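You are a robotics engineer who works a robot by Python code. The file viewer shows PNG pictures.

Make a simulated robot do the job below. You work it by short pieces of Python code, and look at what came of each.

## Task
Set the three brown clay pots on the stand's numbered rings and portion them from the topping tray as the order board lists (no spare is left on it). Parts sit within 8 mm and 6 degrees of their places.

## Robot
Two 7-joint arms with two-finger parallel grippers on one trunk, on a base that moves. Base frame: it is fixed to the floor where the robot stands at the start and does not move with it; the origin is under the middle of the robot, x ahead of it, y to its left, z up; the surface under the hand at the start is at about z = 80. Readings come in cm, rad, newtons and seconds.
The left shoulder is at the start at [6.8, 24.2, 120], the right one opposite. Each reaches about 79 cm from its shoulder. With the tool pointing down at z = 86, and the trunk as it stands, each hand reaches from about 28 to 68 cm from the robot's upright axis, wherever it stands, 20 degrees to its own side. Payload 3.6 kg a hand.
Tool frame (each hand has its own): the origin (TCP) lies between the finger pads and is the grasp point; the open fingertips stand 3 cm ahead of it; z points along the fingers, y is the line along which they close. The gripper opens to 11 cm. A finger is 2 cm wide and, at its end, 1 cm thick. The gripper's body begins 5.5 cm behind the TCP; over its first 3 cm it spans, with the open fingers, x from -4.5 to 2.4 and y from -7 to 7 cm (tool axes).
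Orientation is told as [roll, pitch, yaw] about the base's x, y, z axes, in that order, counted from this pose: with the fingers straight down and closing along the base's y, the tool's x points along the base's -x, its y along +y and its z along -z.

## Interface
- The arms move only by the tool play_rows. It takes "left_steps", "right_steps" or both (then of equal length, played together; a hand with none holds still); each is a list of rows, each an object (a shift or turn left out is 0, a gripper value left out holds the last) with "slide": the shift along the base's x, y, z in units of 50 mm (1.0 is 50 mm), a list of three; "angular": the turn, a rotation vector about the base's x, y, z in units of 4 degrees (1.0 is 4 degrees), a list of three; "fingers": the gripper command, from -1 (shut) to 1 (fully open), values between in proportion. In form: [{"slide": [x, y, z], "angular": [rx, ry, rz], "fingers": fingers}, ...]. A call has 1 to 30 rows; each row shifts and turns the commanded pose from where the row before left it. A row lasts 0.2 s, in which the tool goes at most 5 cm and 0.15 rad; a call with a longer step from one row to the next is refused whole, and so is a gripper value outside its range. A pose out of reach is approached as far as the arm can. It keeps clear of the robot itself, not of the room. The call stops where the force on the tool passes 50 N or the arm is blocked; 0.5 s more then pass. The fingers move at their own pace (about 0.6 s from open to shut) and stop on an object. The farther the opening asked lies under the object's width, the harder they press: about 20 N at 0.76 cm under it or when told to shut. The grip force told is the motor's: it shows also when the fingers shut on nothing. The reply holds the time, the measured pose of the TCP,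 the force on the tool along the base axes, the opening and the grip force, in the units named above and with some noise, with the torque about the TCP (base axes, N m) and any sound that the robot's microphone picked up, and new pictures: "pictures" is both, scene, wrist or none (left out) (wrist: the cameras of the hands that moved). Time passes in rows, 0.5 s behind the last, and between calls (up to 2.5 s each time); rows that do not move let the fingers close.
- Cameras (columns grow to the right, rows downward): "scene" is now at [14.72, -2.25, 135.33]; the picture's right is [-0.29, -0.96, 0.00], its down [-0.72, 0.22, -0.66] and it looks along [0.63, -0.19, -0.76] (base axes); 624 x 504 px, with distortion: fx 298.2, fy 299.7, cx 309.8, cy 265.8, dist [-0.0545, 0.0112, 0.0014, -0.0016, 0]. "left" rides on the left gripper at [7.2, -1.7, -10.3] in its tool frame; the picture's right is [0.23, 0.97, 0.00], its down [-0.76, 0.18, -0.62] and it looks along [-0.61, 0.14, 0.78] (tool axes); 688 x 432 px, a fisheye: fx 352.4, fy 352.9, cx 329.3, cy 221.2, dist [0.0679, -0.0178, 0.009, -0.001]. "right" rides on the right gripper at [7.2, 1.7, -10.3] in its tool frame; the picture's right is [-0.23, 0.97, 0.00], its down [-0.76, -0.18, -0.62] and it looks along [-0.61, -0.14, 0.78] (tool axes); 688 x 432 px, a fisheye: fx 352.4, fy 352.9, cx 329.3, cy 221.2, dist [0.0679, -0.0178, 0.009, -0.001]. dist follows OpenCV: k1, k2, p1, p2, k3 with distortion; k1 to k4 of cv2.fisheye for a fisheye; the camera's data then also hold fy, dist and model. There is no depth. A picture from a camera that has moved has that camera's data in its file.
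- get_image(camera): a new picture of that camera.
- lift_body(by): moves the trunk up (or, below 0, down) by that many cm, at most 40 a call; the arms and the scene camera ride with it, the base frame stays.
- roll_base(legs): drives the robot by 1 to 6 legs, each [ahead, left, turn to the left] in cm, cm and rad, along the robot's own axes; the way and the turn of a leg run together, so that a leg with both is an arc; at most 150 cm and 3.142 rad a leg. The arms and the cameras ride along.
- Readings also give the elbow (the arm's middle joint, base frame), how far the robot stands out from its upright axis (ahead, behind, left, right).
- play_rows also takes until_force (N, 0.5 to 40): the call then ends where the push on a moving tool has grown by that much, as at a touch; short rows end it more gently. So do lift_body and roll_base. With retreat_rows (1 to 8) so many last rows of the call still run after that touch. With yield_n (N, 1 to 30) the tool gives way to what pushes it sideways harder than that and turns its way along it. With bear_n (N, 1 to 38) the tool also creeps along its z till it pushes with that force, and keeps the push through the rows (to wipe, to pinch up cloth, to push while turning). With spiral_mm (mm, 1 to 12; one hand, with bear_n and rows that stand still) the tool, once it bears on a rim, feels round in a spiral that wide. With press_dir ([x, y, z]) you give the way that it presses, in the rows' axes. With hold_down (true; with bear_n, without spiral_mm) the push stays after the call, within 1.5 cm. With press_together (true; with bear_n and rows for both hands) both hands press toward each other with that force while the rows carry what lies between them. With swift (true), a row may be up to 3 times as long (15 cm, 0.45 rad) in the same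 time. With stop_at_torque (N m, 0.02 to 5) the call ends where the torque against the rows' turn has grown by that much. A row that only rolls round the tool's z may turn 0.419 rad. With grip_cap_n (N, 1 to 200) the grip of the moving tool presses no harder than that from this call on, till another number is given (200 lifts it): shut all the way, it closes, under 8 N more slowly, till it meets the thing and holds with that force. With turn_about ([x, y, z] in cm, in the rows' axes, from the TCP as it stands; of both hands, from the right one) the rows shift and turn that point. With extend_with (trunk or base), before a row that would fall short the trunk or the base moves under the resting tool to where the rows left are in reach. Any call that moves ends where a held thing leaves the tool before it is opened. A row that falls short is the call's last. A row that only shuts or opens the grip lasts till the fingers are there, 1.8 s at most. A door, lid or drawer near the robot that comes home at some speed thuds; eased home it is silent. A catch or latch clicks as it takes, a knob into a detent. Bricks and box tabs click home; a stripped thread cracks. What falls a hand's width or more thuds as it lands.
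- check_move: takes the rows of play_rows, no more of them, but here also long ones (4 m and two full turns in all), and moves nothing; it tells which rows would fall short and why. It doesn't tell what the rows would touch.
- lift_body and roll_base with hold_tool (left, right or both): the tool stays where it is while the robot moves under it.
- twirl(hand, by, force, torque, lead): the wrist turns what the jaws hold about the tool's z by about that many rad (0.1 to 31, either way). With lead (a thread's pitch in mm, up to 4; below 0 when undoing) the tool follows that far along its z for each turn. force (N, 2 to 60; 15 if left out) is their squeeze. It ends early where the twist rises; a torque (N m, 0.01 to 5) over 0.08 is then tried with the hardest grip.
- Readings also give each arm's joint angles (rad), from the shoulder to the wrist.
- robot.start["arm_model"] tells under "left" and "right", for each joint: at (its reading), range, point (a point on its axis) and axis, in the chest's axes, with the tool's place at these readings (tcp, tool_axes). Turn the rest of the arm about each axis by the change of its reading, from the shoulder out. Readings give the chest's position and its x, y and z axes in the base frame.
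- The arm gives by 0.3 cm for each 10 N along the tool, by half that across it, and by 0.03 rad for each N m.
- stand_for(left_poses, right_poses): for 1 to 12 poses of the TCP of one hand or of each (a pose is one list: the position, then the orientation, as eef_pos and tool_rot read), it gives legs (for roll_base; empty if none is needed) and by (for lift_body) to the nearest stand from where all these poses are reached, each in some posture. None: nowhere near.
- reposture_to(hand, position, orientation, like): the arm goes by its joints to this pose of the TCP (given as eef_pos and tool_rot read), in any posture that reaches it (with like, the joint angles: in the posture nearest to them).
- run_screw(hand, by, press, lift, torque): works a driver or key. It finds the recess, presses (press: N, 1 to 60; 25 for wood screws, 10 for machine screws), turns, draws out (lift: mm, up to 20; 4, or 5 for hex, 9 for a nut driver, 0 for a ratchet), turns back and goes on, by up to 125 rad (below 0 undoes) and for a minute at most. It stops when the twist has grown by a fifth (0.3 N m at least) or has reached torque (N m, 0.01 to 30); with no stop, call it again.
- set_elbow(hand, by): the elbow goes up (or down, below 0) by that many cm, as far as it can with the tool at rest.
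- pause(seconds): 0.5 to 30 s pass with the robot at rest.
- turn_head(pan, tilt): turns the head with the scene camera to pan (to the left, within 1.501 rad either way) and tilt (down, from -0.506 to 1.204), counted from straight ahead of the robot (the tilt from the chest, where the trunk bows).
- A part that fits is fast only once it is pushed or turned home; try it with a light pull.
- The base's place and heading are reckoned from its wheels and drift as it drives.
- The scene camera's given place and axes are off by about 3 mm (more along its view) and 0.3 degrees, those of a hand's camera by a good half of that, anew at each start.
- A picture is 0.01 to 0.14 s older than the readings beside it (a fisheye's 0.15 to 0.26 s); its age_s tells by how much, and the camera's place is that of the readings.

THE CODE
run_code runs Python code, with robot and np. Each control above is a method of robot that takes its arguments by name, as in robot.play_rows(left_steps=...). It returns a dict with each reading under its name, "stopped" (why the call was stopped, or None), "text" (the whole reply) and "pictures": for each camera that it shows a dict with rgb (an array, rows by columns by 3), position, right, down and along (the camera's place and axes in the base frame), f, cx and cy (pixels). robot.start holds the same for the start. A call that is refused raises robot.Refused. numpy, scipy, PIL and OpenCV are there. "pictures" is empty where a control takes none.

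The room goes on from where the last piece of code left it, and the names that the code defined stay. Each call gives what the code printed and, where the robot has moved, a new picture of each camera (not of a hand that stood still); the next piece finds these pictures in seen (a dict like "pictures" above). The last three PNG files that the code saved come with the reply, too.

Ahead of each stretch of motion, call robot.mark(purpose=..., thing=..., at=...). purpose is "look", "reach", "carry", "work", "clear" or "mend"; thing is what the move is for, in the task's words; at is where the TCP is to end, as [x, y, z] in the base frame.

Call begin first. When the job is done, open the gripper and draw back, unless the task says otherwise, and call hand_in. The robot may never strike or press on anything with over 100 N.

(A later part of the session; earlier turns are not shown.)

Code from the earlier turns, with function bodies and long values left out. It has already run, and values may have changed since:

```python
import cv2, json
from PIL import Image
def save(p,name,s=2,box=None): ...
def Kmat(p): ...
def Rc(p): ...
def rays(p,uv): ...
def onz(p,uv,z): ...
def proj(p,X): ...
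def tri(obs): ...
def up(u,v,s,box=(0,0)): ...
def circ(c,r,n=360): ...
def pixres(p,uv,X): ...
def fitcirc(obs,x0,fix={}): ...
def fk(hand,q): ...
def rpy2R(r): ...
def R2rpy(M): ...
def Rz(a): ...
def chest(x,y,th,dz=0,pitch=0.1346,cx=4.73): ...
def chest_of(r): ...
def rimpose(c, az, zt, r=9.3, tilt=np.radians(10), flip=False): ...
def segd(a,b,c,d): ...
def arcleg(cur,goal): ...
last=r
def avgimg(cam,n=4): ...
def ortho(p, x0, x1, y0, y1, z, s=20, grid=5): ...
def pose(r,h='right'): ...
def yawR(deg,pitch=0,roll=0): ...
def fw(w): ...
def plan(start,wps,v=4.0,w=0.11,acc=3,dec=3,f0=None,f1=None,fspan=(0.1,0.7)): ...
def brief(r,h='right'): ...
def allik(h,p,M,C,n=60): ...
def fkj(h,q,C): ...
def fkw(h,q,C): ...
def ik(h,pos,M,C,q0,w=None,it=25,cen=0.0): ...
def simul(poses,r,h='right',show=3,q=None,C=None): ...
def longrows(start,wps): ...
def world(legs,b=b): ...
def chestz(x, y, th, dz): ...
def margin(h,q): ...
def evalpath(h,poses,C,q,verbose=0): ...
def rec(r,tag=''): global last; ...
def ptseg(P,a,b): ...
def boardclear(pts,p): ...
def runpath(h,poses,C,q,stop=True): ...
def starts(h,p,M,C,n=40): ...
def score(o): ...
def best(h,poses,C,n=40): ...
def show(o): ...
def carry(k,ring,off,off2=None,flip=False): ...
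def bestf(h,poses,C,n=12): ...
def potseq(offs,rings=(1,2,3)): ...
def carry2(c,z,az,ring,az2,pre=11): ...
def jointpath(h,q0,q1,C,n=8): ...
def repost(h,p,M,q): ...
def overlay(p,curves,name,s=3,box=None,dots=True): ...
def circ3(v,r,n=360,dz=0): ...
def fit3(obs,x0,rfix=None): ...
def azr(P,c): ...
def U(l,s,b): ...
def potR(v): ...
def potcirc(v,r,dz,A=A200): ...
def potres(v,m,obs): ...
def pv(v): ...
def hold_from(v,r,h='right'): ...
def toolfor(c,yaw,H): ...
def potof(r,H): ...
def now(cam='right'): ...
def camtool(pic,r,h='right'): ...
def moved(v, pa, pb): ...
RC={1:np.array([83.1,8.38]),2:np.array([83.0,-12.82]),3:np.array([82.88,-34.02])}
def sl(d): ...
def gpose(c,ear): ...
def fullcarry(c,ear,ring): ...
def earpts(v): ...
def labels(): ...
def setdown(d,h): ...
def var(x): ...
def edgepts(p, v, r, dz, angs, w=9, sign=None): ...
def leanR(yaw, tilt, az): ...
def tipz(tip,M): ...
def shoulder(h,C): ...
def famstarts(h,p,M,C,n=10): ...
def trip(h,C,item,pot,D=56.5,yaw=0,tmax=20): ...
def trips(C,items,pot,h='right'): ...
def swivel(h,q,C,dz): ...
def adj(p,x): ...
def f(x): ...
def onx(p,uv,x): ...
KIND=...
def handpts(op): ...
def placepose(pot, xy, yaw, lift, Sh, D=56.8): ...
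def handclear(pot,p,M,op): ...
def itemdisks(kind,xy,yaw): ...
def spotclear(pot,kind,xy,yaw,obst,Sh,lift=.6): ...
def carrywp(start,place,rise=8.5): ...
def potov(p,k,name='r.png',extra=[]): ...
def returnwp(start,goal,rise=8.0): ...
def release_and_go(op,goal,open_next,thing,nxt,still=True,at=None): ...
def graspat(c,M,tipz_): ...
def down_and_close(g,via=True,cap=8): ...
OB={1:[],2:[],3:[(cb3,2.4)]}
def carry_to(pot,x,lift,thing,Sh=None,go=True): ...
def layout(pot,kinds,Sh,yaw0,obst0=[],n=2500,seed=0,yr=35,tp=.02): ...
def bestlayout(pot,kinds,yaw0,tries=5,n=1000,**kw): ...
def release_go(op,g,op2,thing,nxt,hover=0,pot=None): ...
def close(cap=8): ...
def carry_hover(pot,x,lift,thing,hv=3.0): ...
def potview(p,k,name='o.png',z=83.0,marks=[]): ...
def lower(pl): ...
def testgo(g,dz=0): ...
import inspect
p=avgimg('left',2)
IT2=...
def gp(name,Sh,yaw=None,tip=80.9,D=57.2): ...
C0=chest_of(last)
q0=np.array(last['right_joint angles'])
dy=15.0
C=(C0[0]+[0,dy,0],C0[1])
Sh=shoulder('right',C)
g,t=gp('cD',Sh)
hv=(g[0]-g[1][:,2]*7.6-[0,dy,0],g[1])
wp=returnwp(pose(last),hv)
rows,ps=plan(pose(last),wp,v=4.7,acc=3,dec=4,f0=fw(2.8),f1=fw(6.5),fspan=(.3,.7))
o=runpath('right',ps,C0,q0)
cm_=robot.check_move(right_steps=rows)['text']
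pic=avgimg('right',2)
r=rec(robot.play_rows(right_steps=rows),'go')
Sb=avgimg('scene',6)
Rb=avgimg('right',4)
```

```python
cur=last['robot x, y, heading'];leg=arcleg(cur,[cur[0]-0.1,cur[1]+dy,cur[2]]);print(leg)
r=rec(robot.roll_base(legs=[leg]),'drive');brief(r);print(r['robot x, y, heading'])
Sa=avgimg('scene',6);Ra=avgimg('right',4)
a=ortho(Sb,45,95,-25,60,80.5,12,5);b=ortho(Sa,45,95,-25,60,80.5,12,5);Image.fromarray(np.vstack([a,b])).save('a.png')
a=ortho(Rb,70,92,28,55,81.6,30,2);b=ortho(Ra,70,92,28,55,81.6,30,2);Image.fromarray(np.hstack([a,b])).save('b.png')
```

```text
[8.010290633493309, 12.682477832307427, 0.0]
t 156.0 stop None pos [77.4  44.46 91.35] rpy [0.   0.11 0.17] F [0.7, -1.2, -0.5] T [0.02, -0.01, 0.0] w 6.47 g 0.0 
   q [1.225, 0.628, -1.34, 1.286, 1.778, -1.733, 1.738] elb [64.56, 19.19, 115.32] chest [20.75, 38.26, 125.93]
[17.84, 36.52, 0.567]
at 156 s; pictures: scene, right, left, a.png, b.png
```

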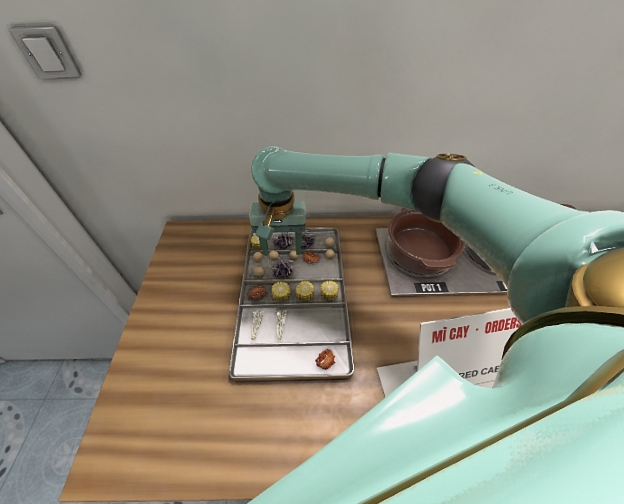

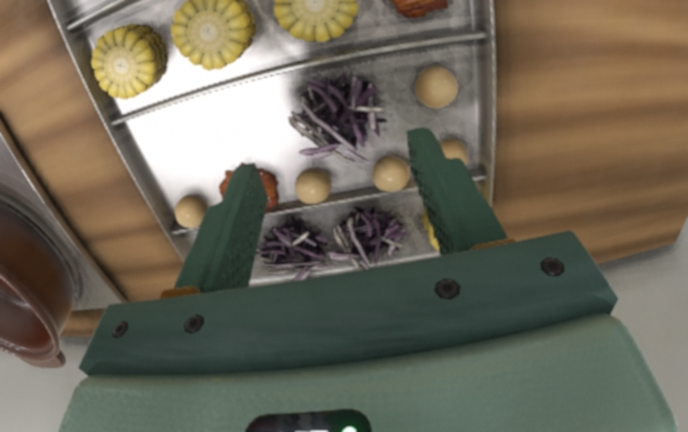

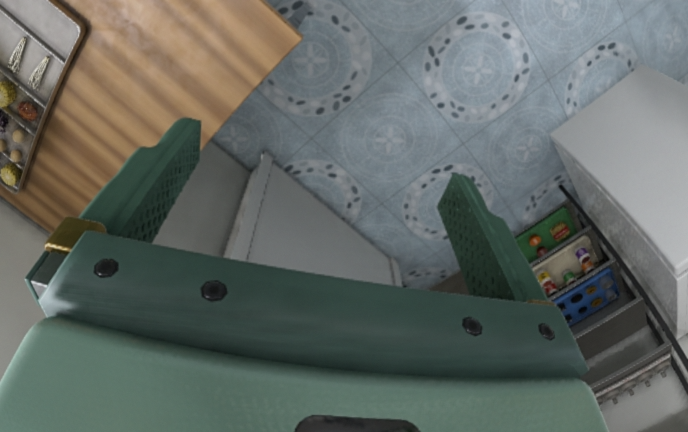

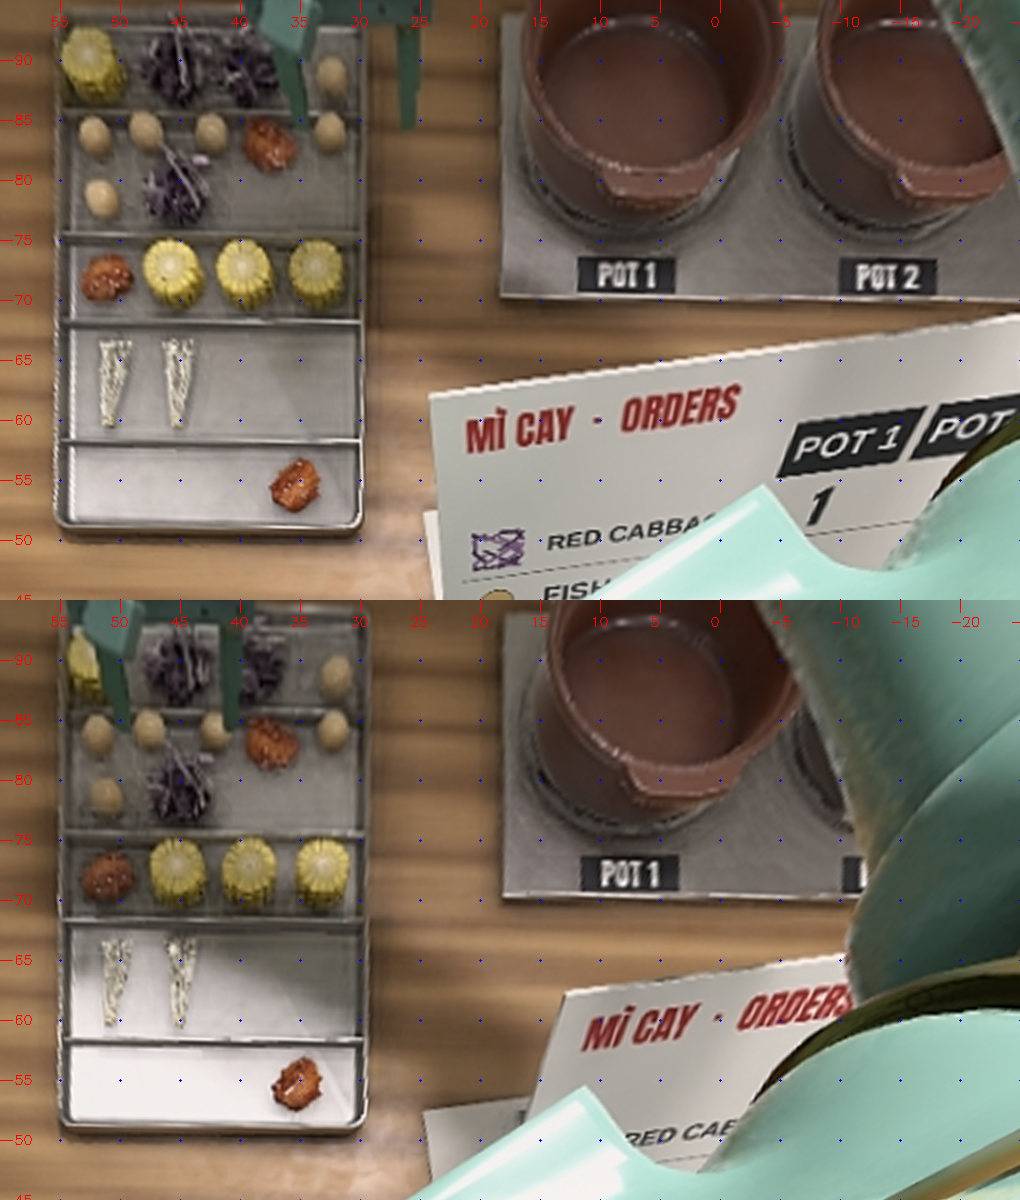

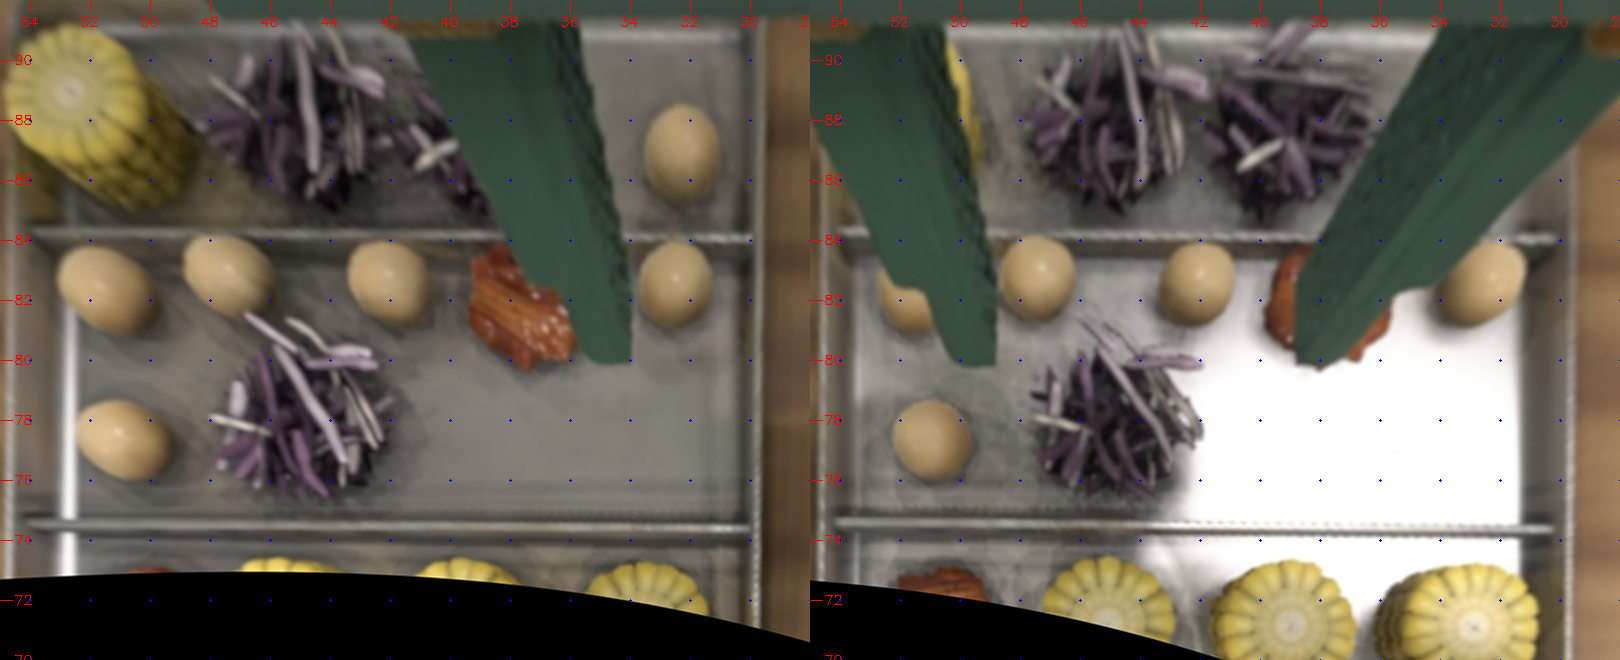

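```python
import time
t0=time.time();KIND['k']={'w':3.0,'l':0.4,'r':1.65,'h':1.6,'op':4.0}
X2a,cs=bestlayout(2,'cffnnk',-15,tries=4,n=2500,yr=45,tp=.03);print(time.time()-t0)
```

```text
[[ -3.97  -1.79  20.58   0.63   4.  ]
 [  4.24  -1.16  -3.29   1.13  20.  ]
 [  2.94   2.43 -35.66   0.7   12.  ]
 [  0.45  -0.13   3.45   0.42  12.  ]
 [ -2.42   3.87 -58.85   0.66   0.  ]
 [  1.07  -4.62 -60.     0.38  20.  ]]
50.530656814575195
at 156 s; pictures: none, as the robot has not moved
```

```python
t0=time.time()
X2b,cs=bestlayout(2,'cnnkff',-15,tries=4,n=2500,yr=45,tp=.03);print(time.time()-t0)
```

```text
[[ -4.24  -2.14  24.34   0.33   4.  ]
 [  4.3    1.37  17.53   0.62  16.  ]
 [  0.05   2.8   -6.78   0.38   4.  ]
 [  0.15  -3.68  -2.59   0.52  16.  ]
 [ -4.09   3.55 -40.11   0.41   0.  ]
 [  3.24  -4.17 -13.27  -0.1   24.  ]]
59.635764837265015
at 156 s; pictures: none, as the robot has not moved
```

```python
LAY2=X2a.copy()
g=graspat([77.5,44.8,81.6],yawR(0),80.85)
down_and_close(g)
p=avgimg('right',2);save(p,'a.png',1.5)
```

```text
clearance 11.4
t 157.6 stop None pos [77.36 44.88 83.83] rpy [0.   0.11 0.17] F [-0.3, 0.4, -0.1] T [-0.04, 0.01, -0.01] w 6.47 g 0.2 
   q [1.11, 0.527, -1.337, 1.084, 1.634, -1.555, 1.578] elb [63.0, 21.39, 111.75] chest [20.75, 38.3, 125.93]
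   > right joints allow a turn about the tool's z of: [1.396, -4.538]
t 159.2 stop None pos [77.36 44.85 83.85] rpy [-0.06  0.23  0.17] F [0.0, 0.4, 1.4] T [-0.01, -0.01, 0.04] w 4.51 g 7.2 
   q [1.11, 0.527, -1.337, 1.084, 1.635, -1.559, 1.58] elb [63.0, 21.39, 111.75] chest [20.74, 38.31, 125.93]
   > right joints allow a turn about the tool's z of: [1.396, -4.538]
at 159 s; pictures: scene, right, a.png
```

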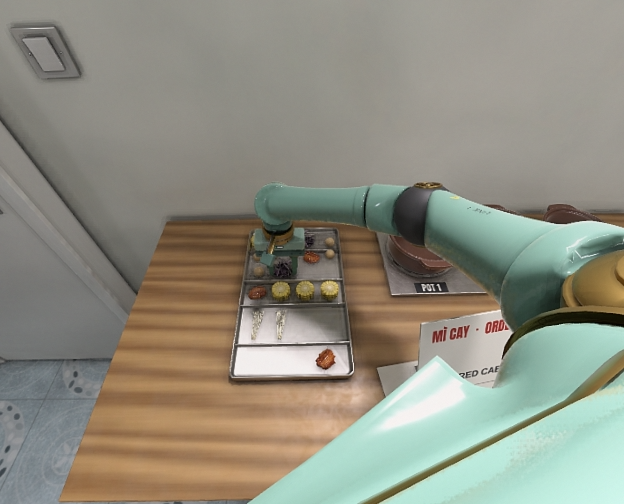

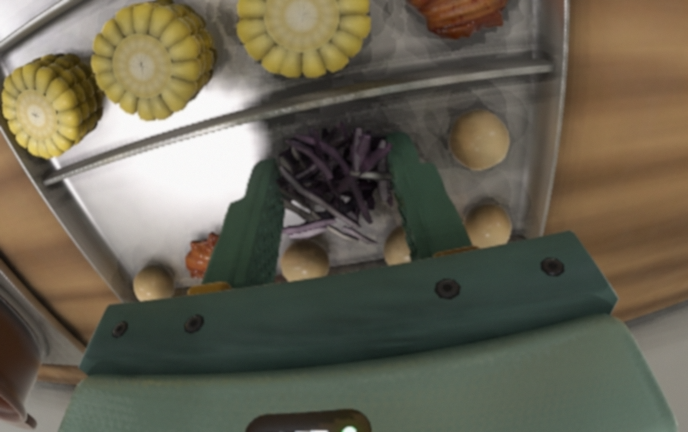

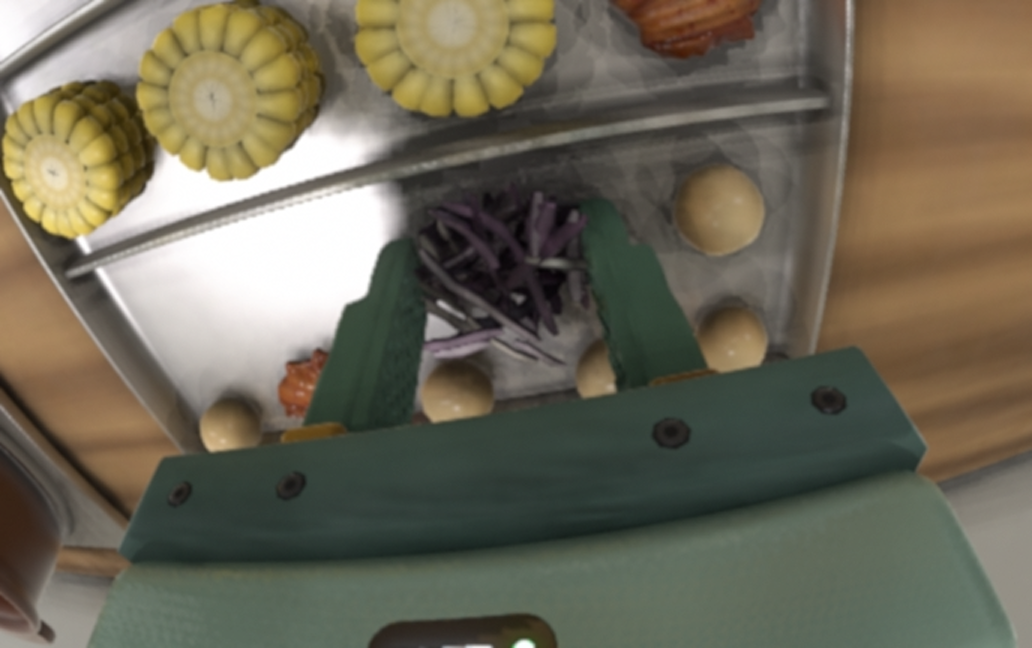

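```python
pl=carry_hover(2,LAY2[0],.55,'red cabbage',hv=4.0)
p=avgimg('right',3);ps_=avgimg('scene',4)
def rimov(p,ks,name,scale=1.6):
    im=cv2.resize(p['rgb'].astype(np.uint8),None,fx=scale,fy=scale,interpolation=cv2.INTER_CUBIC)
    for k in ks:
        a=np.linspace(0,2*np.pi,90);P=np.c_[RC[k][0]+9.5*np.cos(a),RC[k][1]+9.5*np.sin(a),np.full(90,88.3)]
        for u in proj(p,P):
            if np.all(np.abs(u)<3000): cv2.circle(im,(int((u[0]+.5)*scale),int((u[1]+.5)*scale)),1,(0,255,0),-1)
    Image.fromarray(im).save(name)
rimov(p,[1,2,3],'a.png')
```

```text
lean 4 rows 19 sc 0.67 m 0.43 cl 11.4 dq 0.21 q0 [ 1.11  0.53 -1.34  1.09  1.64 -1.56  1.58] q1 [ 0.82  1.45 -1.6   0.8   2.43 -1.   -0.37] every row is in reach
t 163.4 stop None pos [ 78.63 -14.38  89.77] rpy [-3.5  -2.12 20.28] F [-0.2, 0.9, 0.9] T [0.04, -0.02, -0.01] w 4.53 g 7.3 
   q [0.817, 1.564, -1.485, 0.941, 2.325, -1.07, -0.255] elb [54.16, -5.99, 123.75] chest [20.75, 38.27, 125.93]
   > right joints allow a turn about the tool's z of: [3.142, -2.618]
at 163 s; pictures: scene, right, a.png
```

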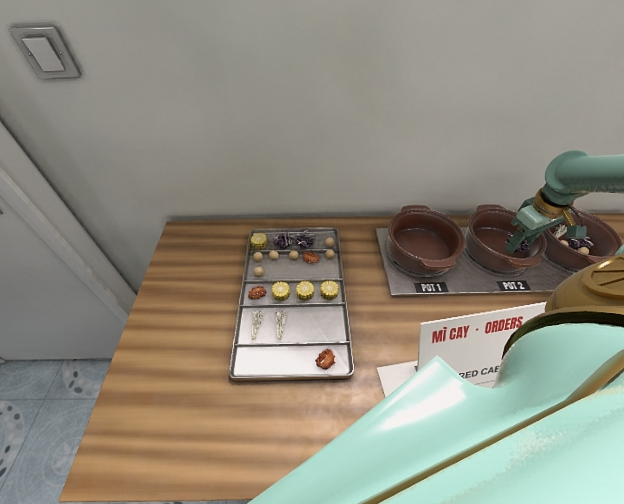

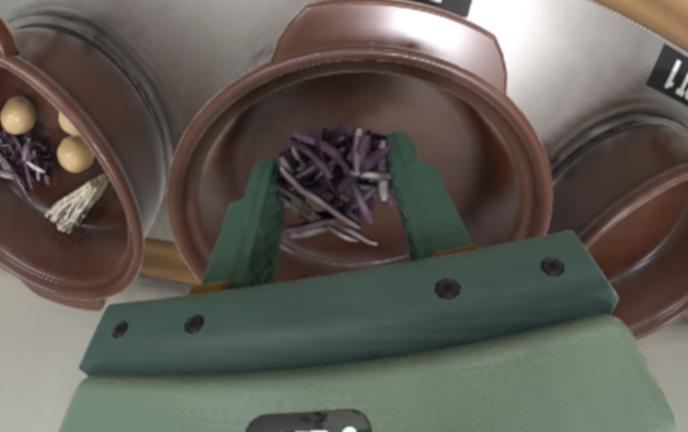

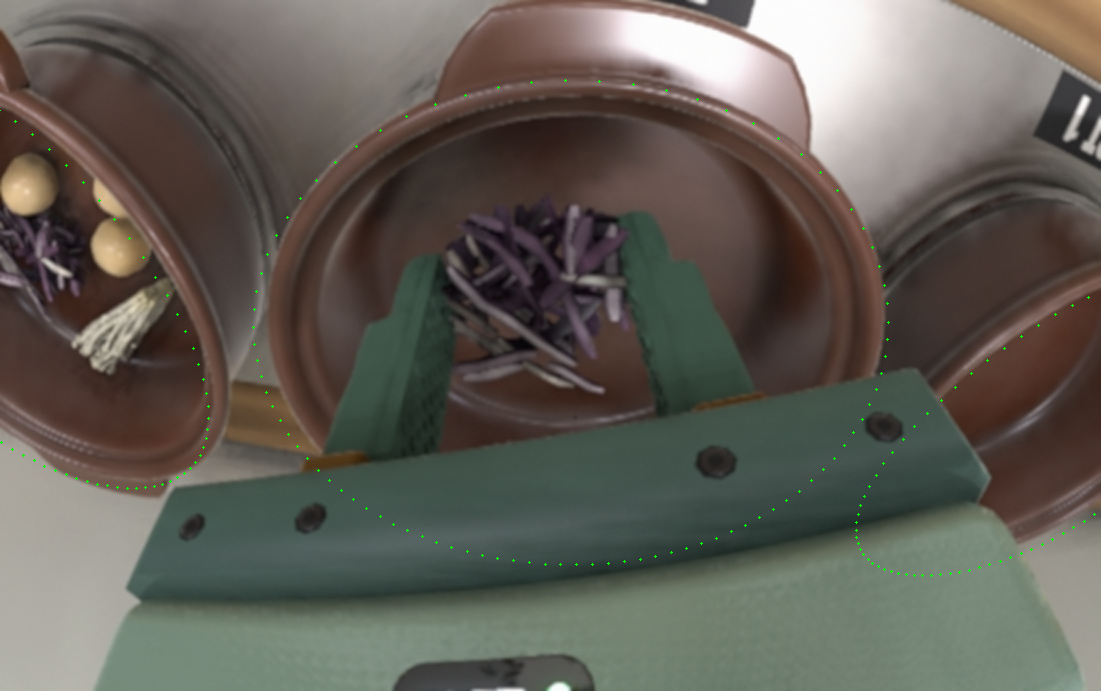

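```python
r=lower(pl)
p=avgimg('right',3);rimov(p,[1,2,3],'a.png');potview(p,2,'b.png',z=83.2)
ST2=avgimg('scene',6);Image.fromarray(ortho(ST2,66,92,28,55,81.6,34,2)).save('c.png')
```

```text
t 164.6 stop None pos [ 79.09 -14.62  85.79] rpy [-3.38 -2.06 20.86] F [-0.3, -0.1, 0.8] T [0.03, 0.02, 0.05] w 4.53 g 7.5 
   q [0.749, 1.436, -1.501, 0.766, 2.417, -1.025, -0.375] elb [55.65, -4.09, 120.51] chest [20.7, 38.29, 125.93]
   > right joints allow a turn about the tool's z of: [3.491, -2.618]
at 165 s; pictures: scene, right, a.png, b.png, c.png
```

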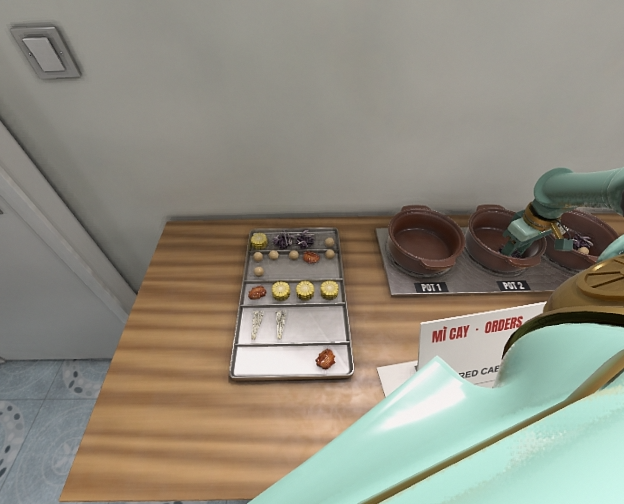

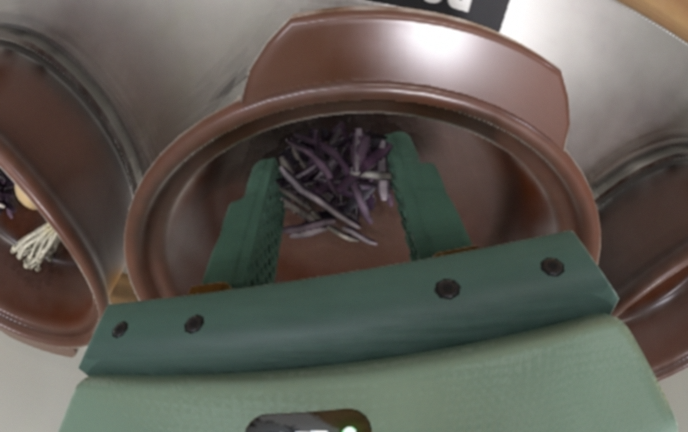

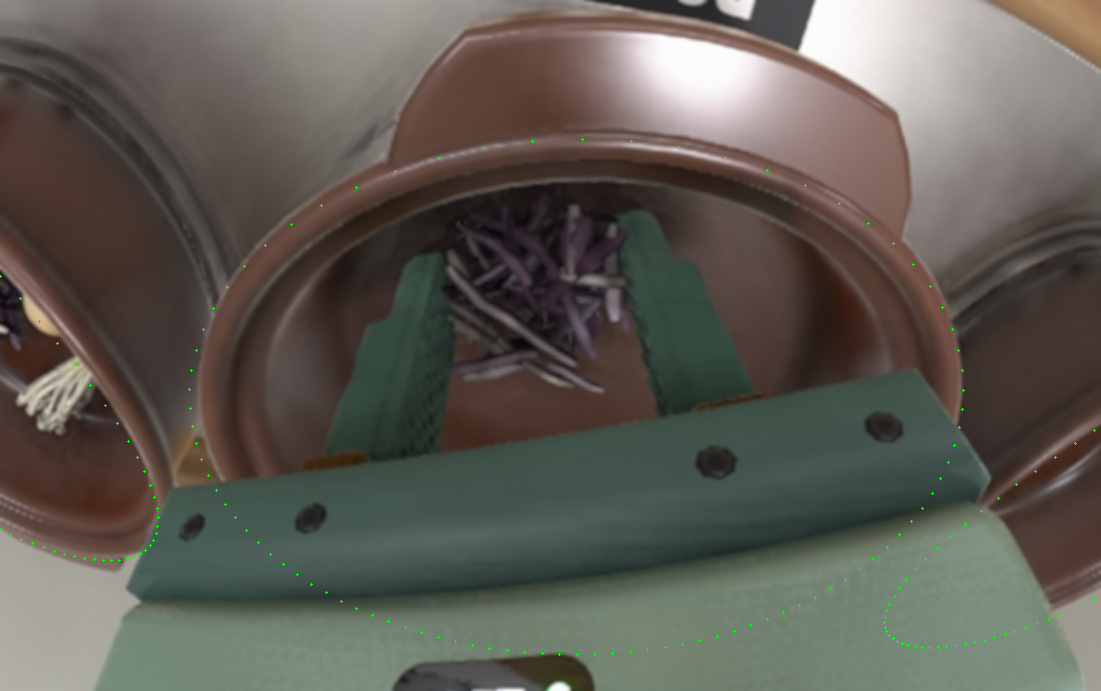

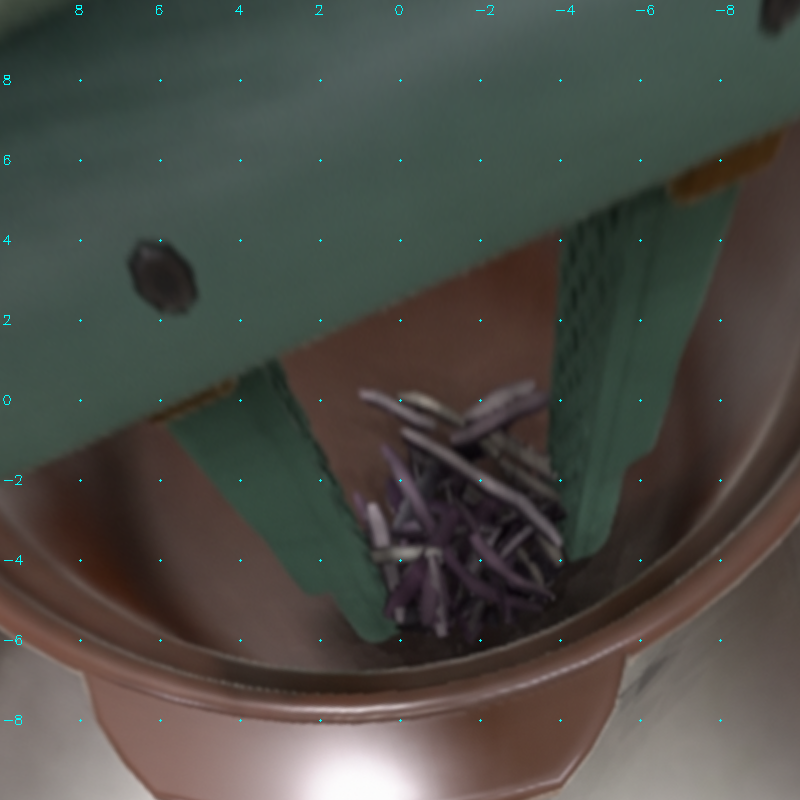

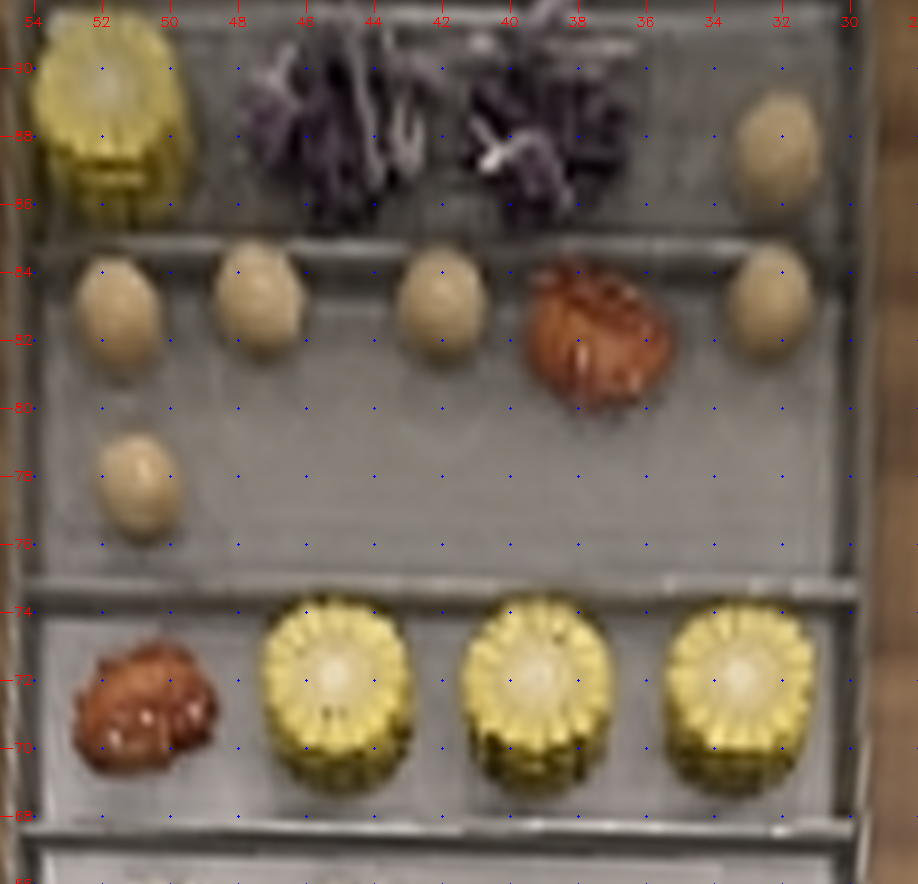

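```python
for k in RC: RC[k]=np.array(RC[k])+[0,.15]
IT2.update({'f3':(77.35,50.85,0),'f6':(82.7,47.35,0),'f5':(82.5,42.05,0),'f7':(82.3,51.4,0)})
Sh=shoulder('right',chest_of(last));g,t=gp('f3',Sh,tip=81.0);print(g[0],t)
pic=release_go(5.5,g,3.45,'red cabbage','fish ball',hover=0)
potview(pic,2,'a.png',z=83.2)
close()
p=avgimg('right',2);save(p,'b.png',1.5)
```

```text
[77.22 50.75 83.99] 4
rows 21 sc 0.57 m 0.45 cl 10.6 dq 0.22 q0 [ 0.75  1.44 -1.5   0.77  2.41 -1.02 -0.37] q1 [ 1.1   0.36 -1.26  0.95  1.5  -1.53  1.59] every row is in reach
t 169.9 stop None pos [77.15 50.99 84.01] rpy [ 2.52 -3.27  0.  ] F [0.5, -0.1, 0.1] T [0.04, -0.02, -0.02] w 3.46 g 0.0 
   q [1.108, 0.361, -1.26, 0.949, 1.508, -1.532, 1.588] elb [61.75, 26.13, 110.62] chest [20.69, 38.39, 125.84]
   > right joints allow a turn about the tool's z of: [1.396, -4.538]
   aim [77.22 50.75 83.99]
t 170.8 stop None pos [77.24 50.99 83.97] rpy [ 2.41 -3.09 -0.06] F [-0.9, 0.3, -0.3] T [0.01, 0.01, -0.01] w 2.37 g 6.6 
   q [1.108, 0.363, -1.258, 0.949, 1.51, -1.532, 1.587] elb [62.09, 26.16, 110.66] chest [20.69, 38.39, 125.84]
   > right joints allow a turn about the tool's z of: [1.396, -4.538]
at 171 s; pictures: scene, right, a.png, b.png
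```

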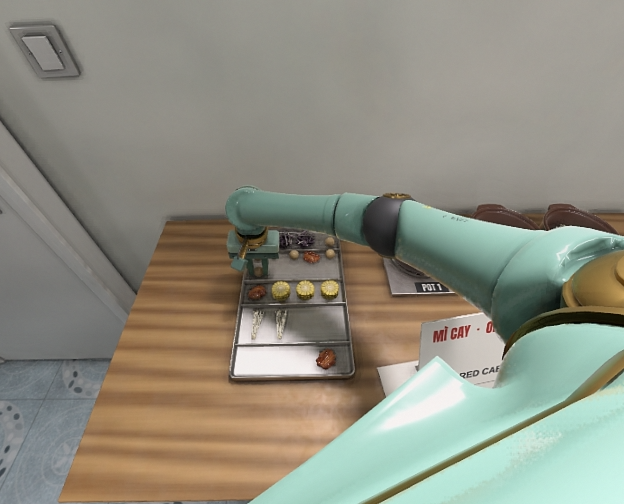

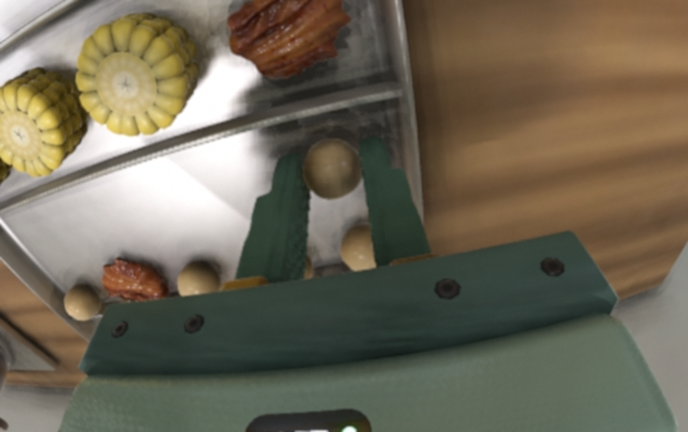

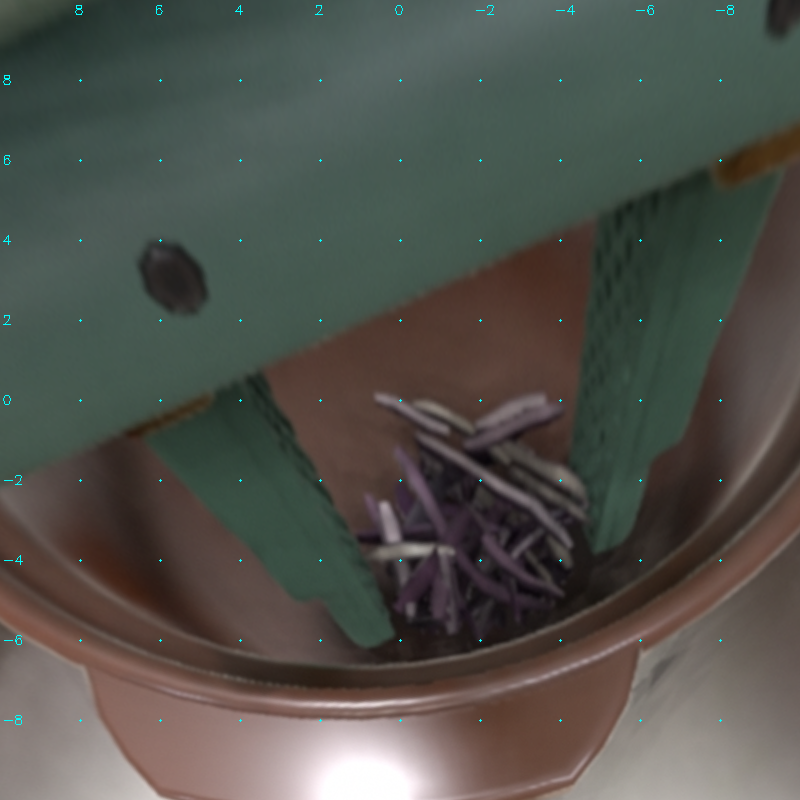

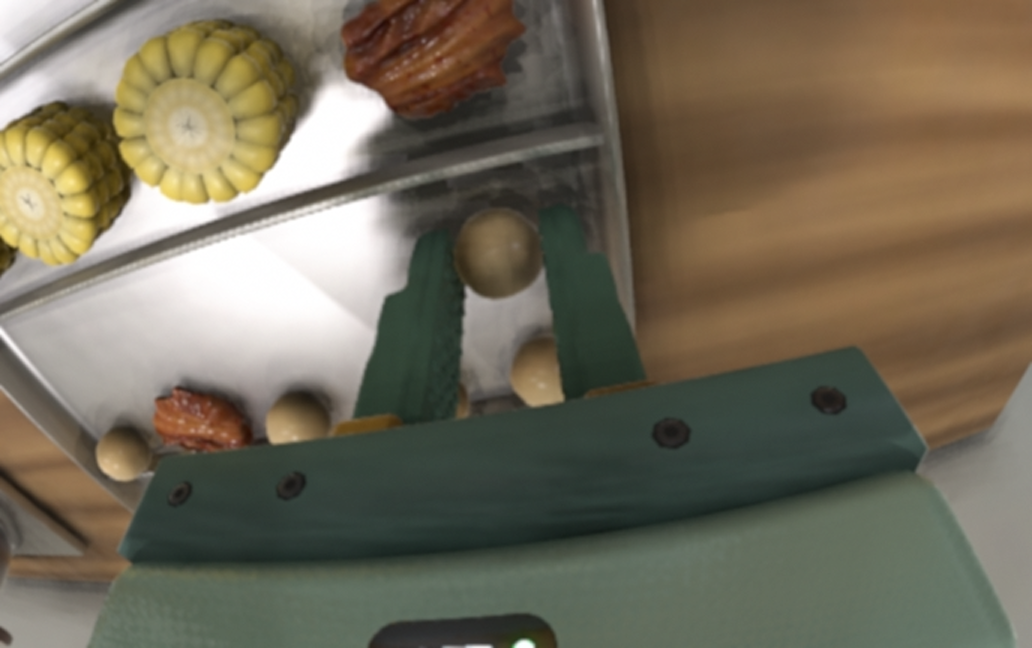

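```python
OB[2]=[(np.array([-3.9,-1.9]),2.4)]
r=carry_to(2,LAY2[1],.55,'fish ball')
p=avgimg('right',2);potview(p,2,'b.png',z=83.3)
```

```text
lean 24 rows 21 sc 0.57 m 0.76 cl 10.6 dq 0.17 q0 [ 1.11  0.36 -1.26  0.94  1.51 -1.53  1.58] q1 [ 0.75  1.39 -1.41  0.85  1.85 -0.67  0.34] every row is in reach
t 175.5 stop None pos [ 86.14 -13.45  85.87] rpy [-12.26 -21.26  -0.86] F [-0.6, 1.2, -0.6] T [-0.01, 0.01, 0.04] w 2.37 g 7.3 
   q [0.761, 1.388, -1.438, 0.838, 1.871, -0.644, 0.316] elb [56.19, -3.56, 119.47] chest [20.54, 38.24, 126.12]
   > right joints allow a turn about the tool's z of: [2.618, -3.316]
at 175 s; pictures: scene, right, b.png
```

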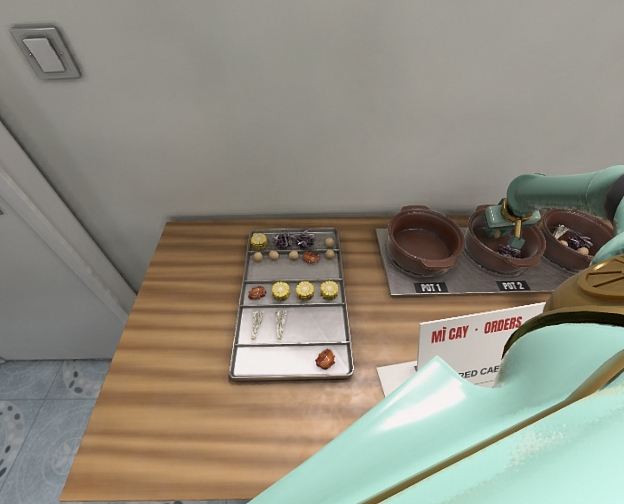

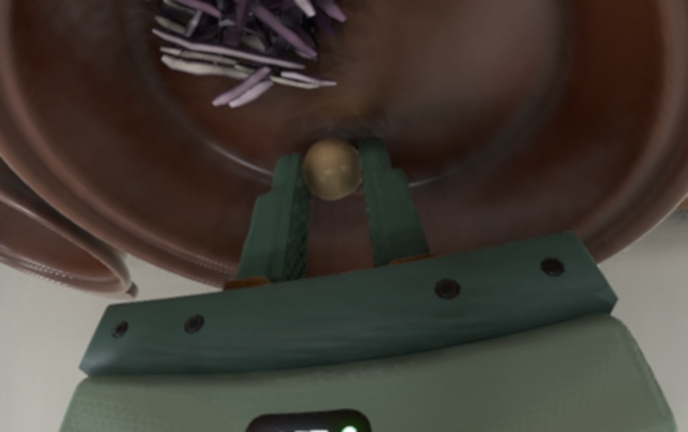

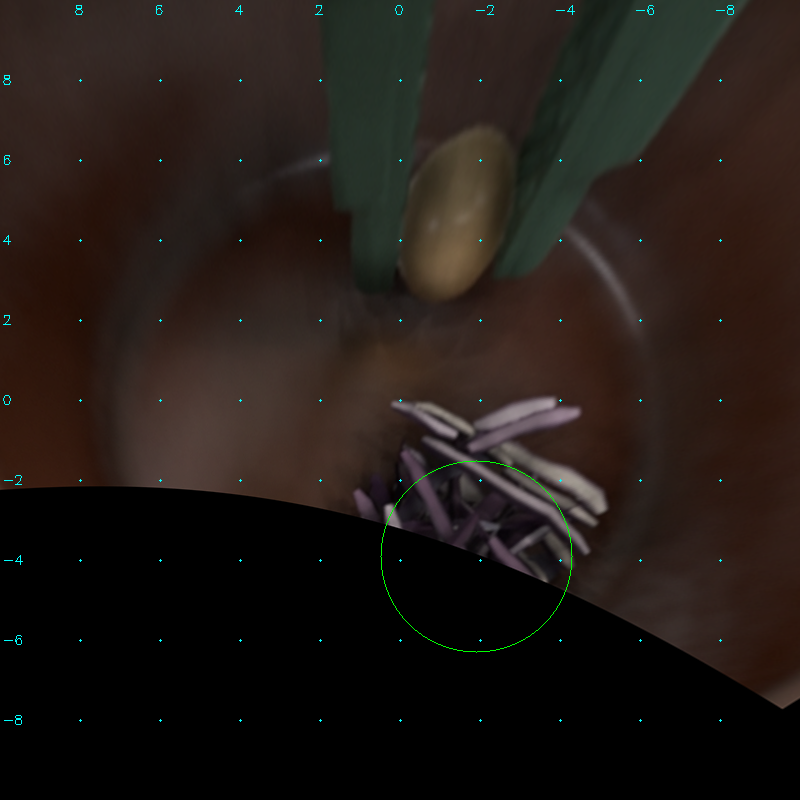

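```python
IT2['f6']=(82.6,47.25,0)
g,t=gp('f6',Sh,tip=81.15);print(g[0],t)
pic=release_go(3.3,g,3.4,'fish ball','fish ball',hover=0)
potview(pic,2,'a.png',z=83.3)
close()
```

```text
[82.3  47.07 84.12] 8
rows 19 sc 0.64 m 0.80 cl 11.1 dq 0.21 q0 [ 0.76  1.39 -1.44  0.84  1.87 -0.64  0.32] q1 [ 1.11  0.42 -1.23  0.86  1.47 -1.41  1.4 ] every row is in reach
t 180.2 stop None pos [82.21 47.3  84.12] rpy [ 4.18 -6.7  -0.52] F [0.7, 1.2, 0.3] T [-0.01, -0.01, -0.01] w 3.33 g 0.0 
   q [1.107, 0.422, -1.216, 0.871, 1.464, -1.429, 1.417] elb [62.38, 24.18, 111.07] chest [20.6, 38.38, 125.98]
   > right joints allow a turn about the tool's z of: [1.571, -4.363]
   aim [82.3  47.07 84.12]
t 181.2 stop None pos [82.26 47.3  84.22] rpy [ 4.18 -6.7  -0.52] F [-0.3, 0.1, 0.8] T [-0.02, 0.01, 0.01] w 2.36 g 6.9 
   q [1.108, 0.419, -1.215, 0.862, 1.464, -1.429, 1.41] elb [62.16, 24.32, 111.05] chest [20.58, 38.36, 125.98]
   > right joints allow a turn about the tool's z of: [1.571, -4.363]
at 181 s; pictures: scene, right, a.png
```

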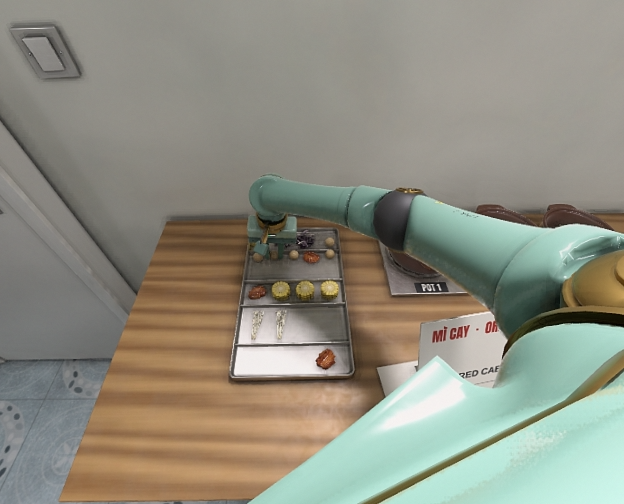

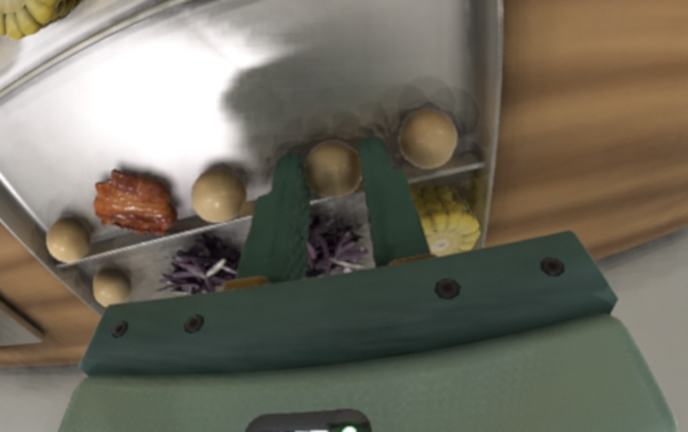

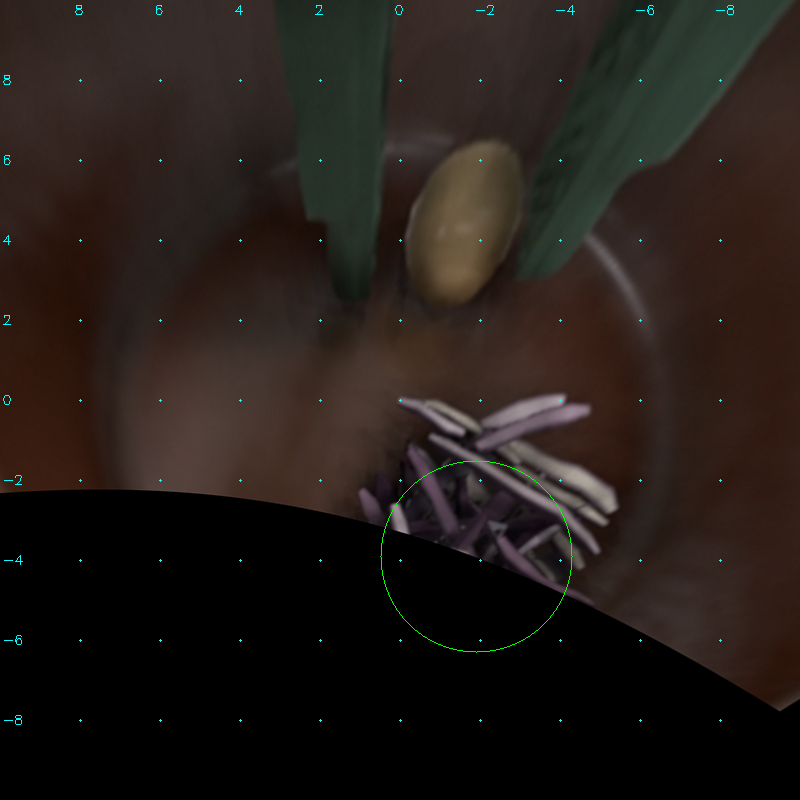

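```python
OB[2].append((np.array([4.05,-1.35]),1.25))
def refine(pot,kinds,X,yaw0=-15,n=1200,seed=0,yr=50,tp=.03):
    Sh=shoulder('right',chest_of(last));g=np.random.default_rng(seed);X=np.array(X,float);m=len(kinds)
    def cost(X):
        ob=list(OB[pot]);cs=[];pen=0
        for k,x in zip(kinds,X):
            c,t=spotclear(pot,k,x[:2],x[2],ob,Sh);cs.append(c);ob+=itemdisks(k,x[:2],x[2]);pen+=tp*max(t-12,0)+.0001*(x[2]-yaw0)**2
        cs=np.array(cs);return np.sum(np.exp(-2*cs))+pen,cs
    f0,cs=cost(X)
    for i in range(n):
        Y=X.copy();j=g.integers(m);sc=g.choice([.1,.3,.8]);Y[j,:2]+=g.normal(0,sc,2);Y[j,2]=np.clip(Y[j,2]+g.normal(0,12*sc),yaw0-yr,yaw0+yr)
        f1,c1=cost(Y)
        if f1<f0+.05*(1-i/n)**3*g.exponential(): X,f0,cs=Y,f1,c1
    print(np.c_[X,cs,[placepose(pot,x[:2],x[2],.6,Sh)[2] for x in X]]);return X
LAY2[2:]=refine(2,'fnnk',LAY2[2:],n=2000)
r=carry_to(2,LAY2[2],.7,'fish ball')
p=avgimg('right',2);potview(p,2,'b.png',z=83.3)
```

```text
[[  2.95   2.39 -30.18   0.69  12.  ]
 [  0.38  -0.03   0.21   0.37  12.  ]
 [ -2.49   3.85 -57.17   0.68   0.  ]
 [  0.18  -4.54 -65.     0.34  16.  ]]
lean 12 rows 19 sc 0.63 m 0.71 cl 11.0 dq 0.15 q0 [ 1.11  0.42 -1.21  0.86  1.46 -1.43  1.41] q1 [ 0.75  1.32 -1.24  0.75  2.03 -1.    0.73] every row is in reach
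t 185.4 stop None pos [ 85.33 -10.1   86.09] rpy [  0.11 -12.03 -29.79] F [-0.2, -0.8, -0.1] T [-0.01, -0.04, -0.03] w 2.36 g 6.8 
   q [0.728, 1.328, -1.218, 0.747, 2.032, -0.998, 0.716] elb [57.08, -2.37, 118.32] chest [20.58, 38.35, 125.98]
   > right joints allow a turn about the tool's z of: [2.269, -3.665]
at 185 s; pictures: scene, right, b.png
```

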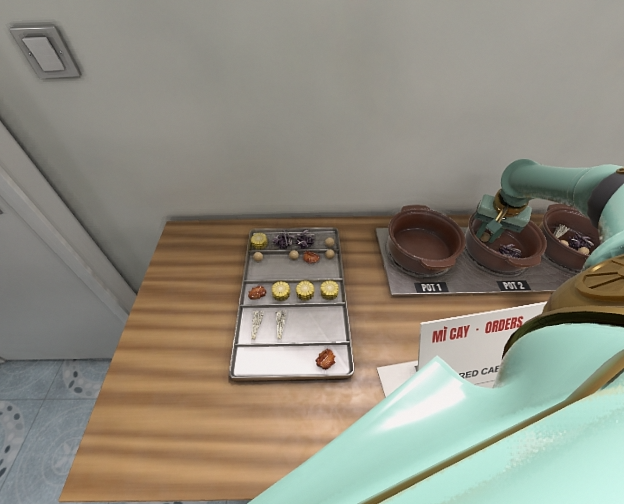

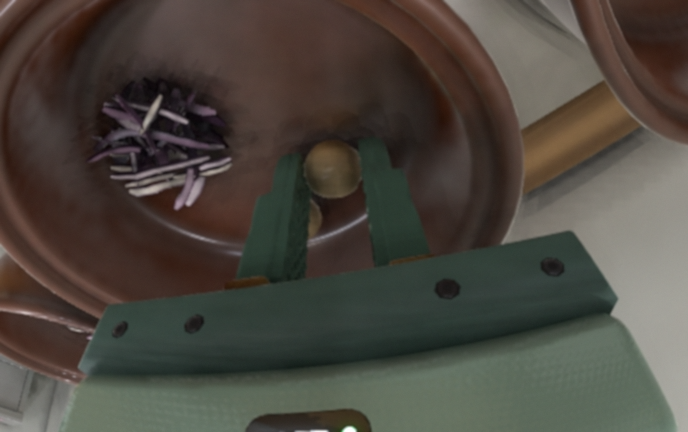

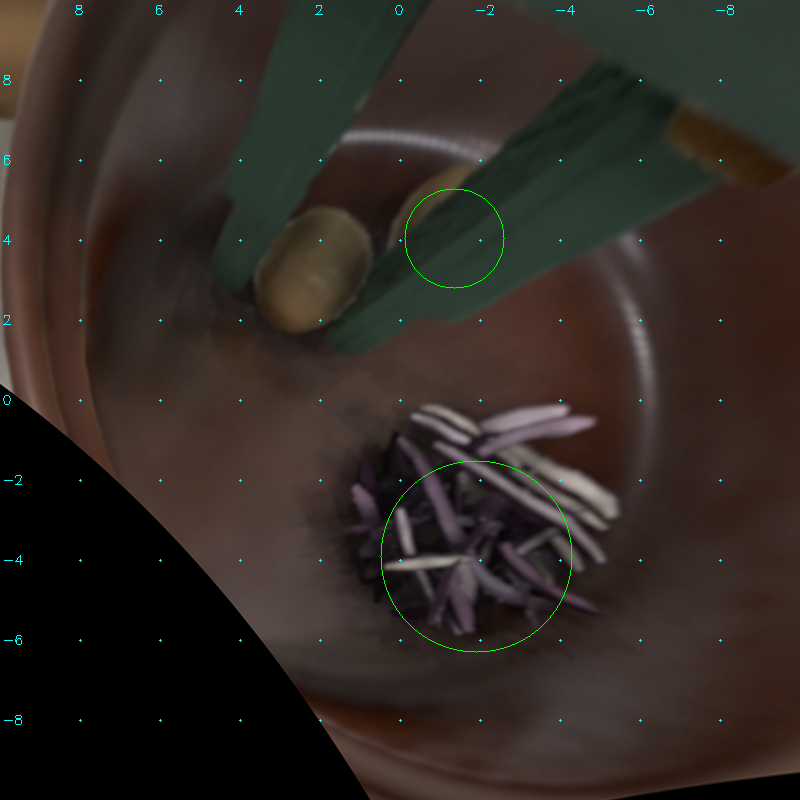

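```python
ST3=avgimg('scene',6)
a=ortho(Ra,65,77,29,55,82.85,40,1);b=ortho(ST3,65,77,29,55,82.85,40,1);Image.fromarray(np.vstack([a,b])).save('a.png')
save(Ra,'b.png',3,(60,0,480,130))
```

```text
at 185 s; pictures: a.png, b.png
```

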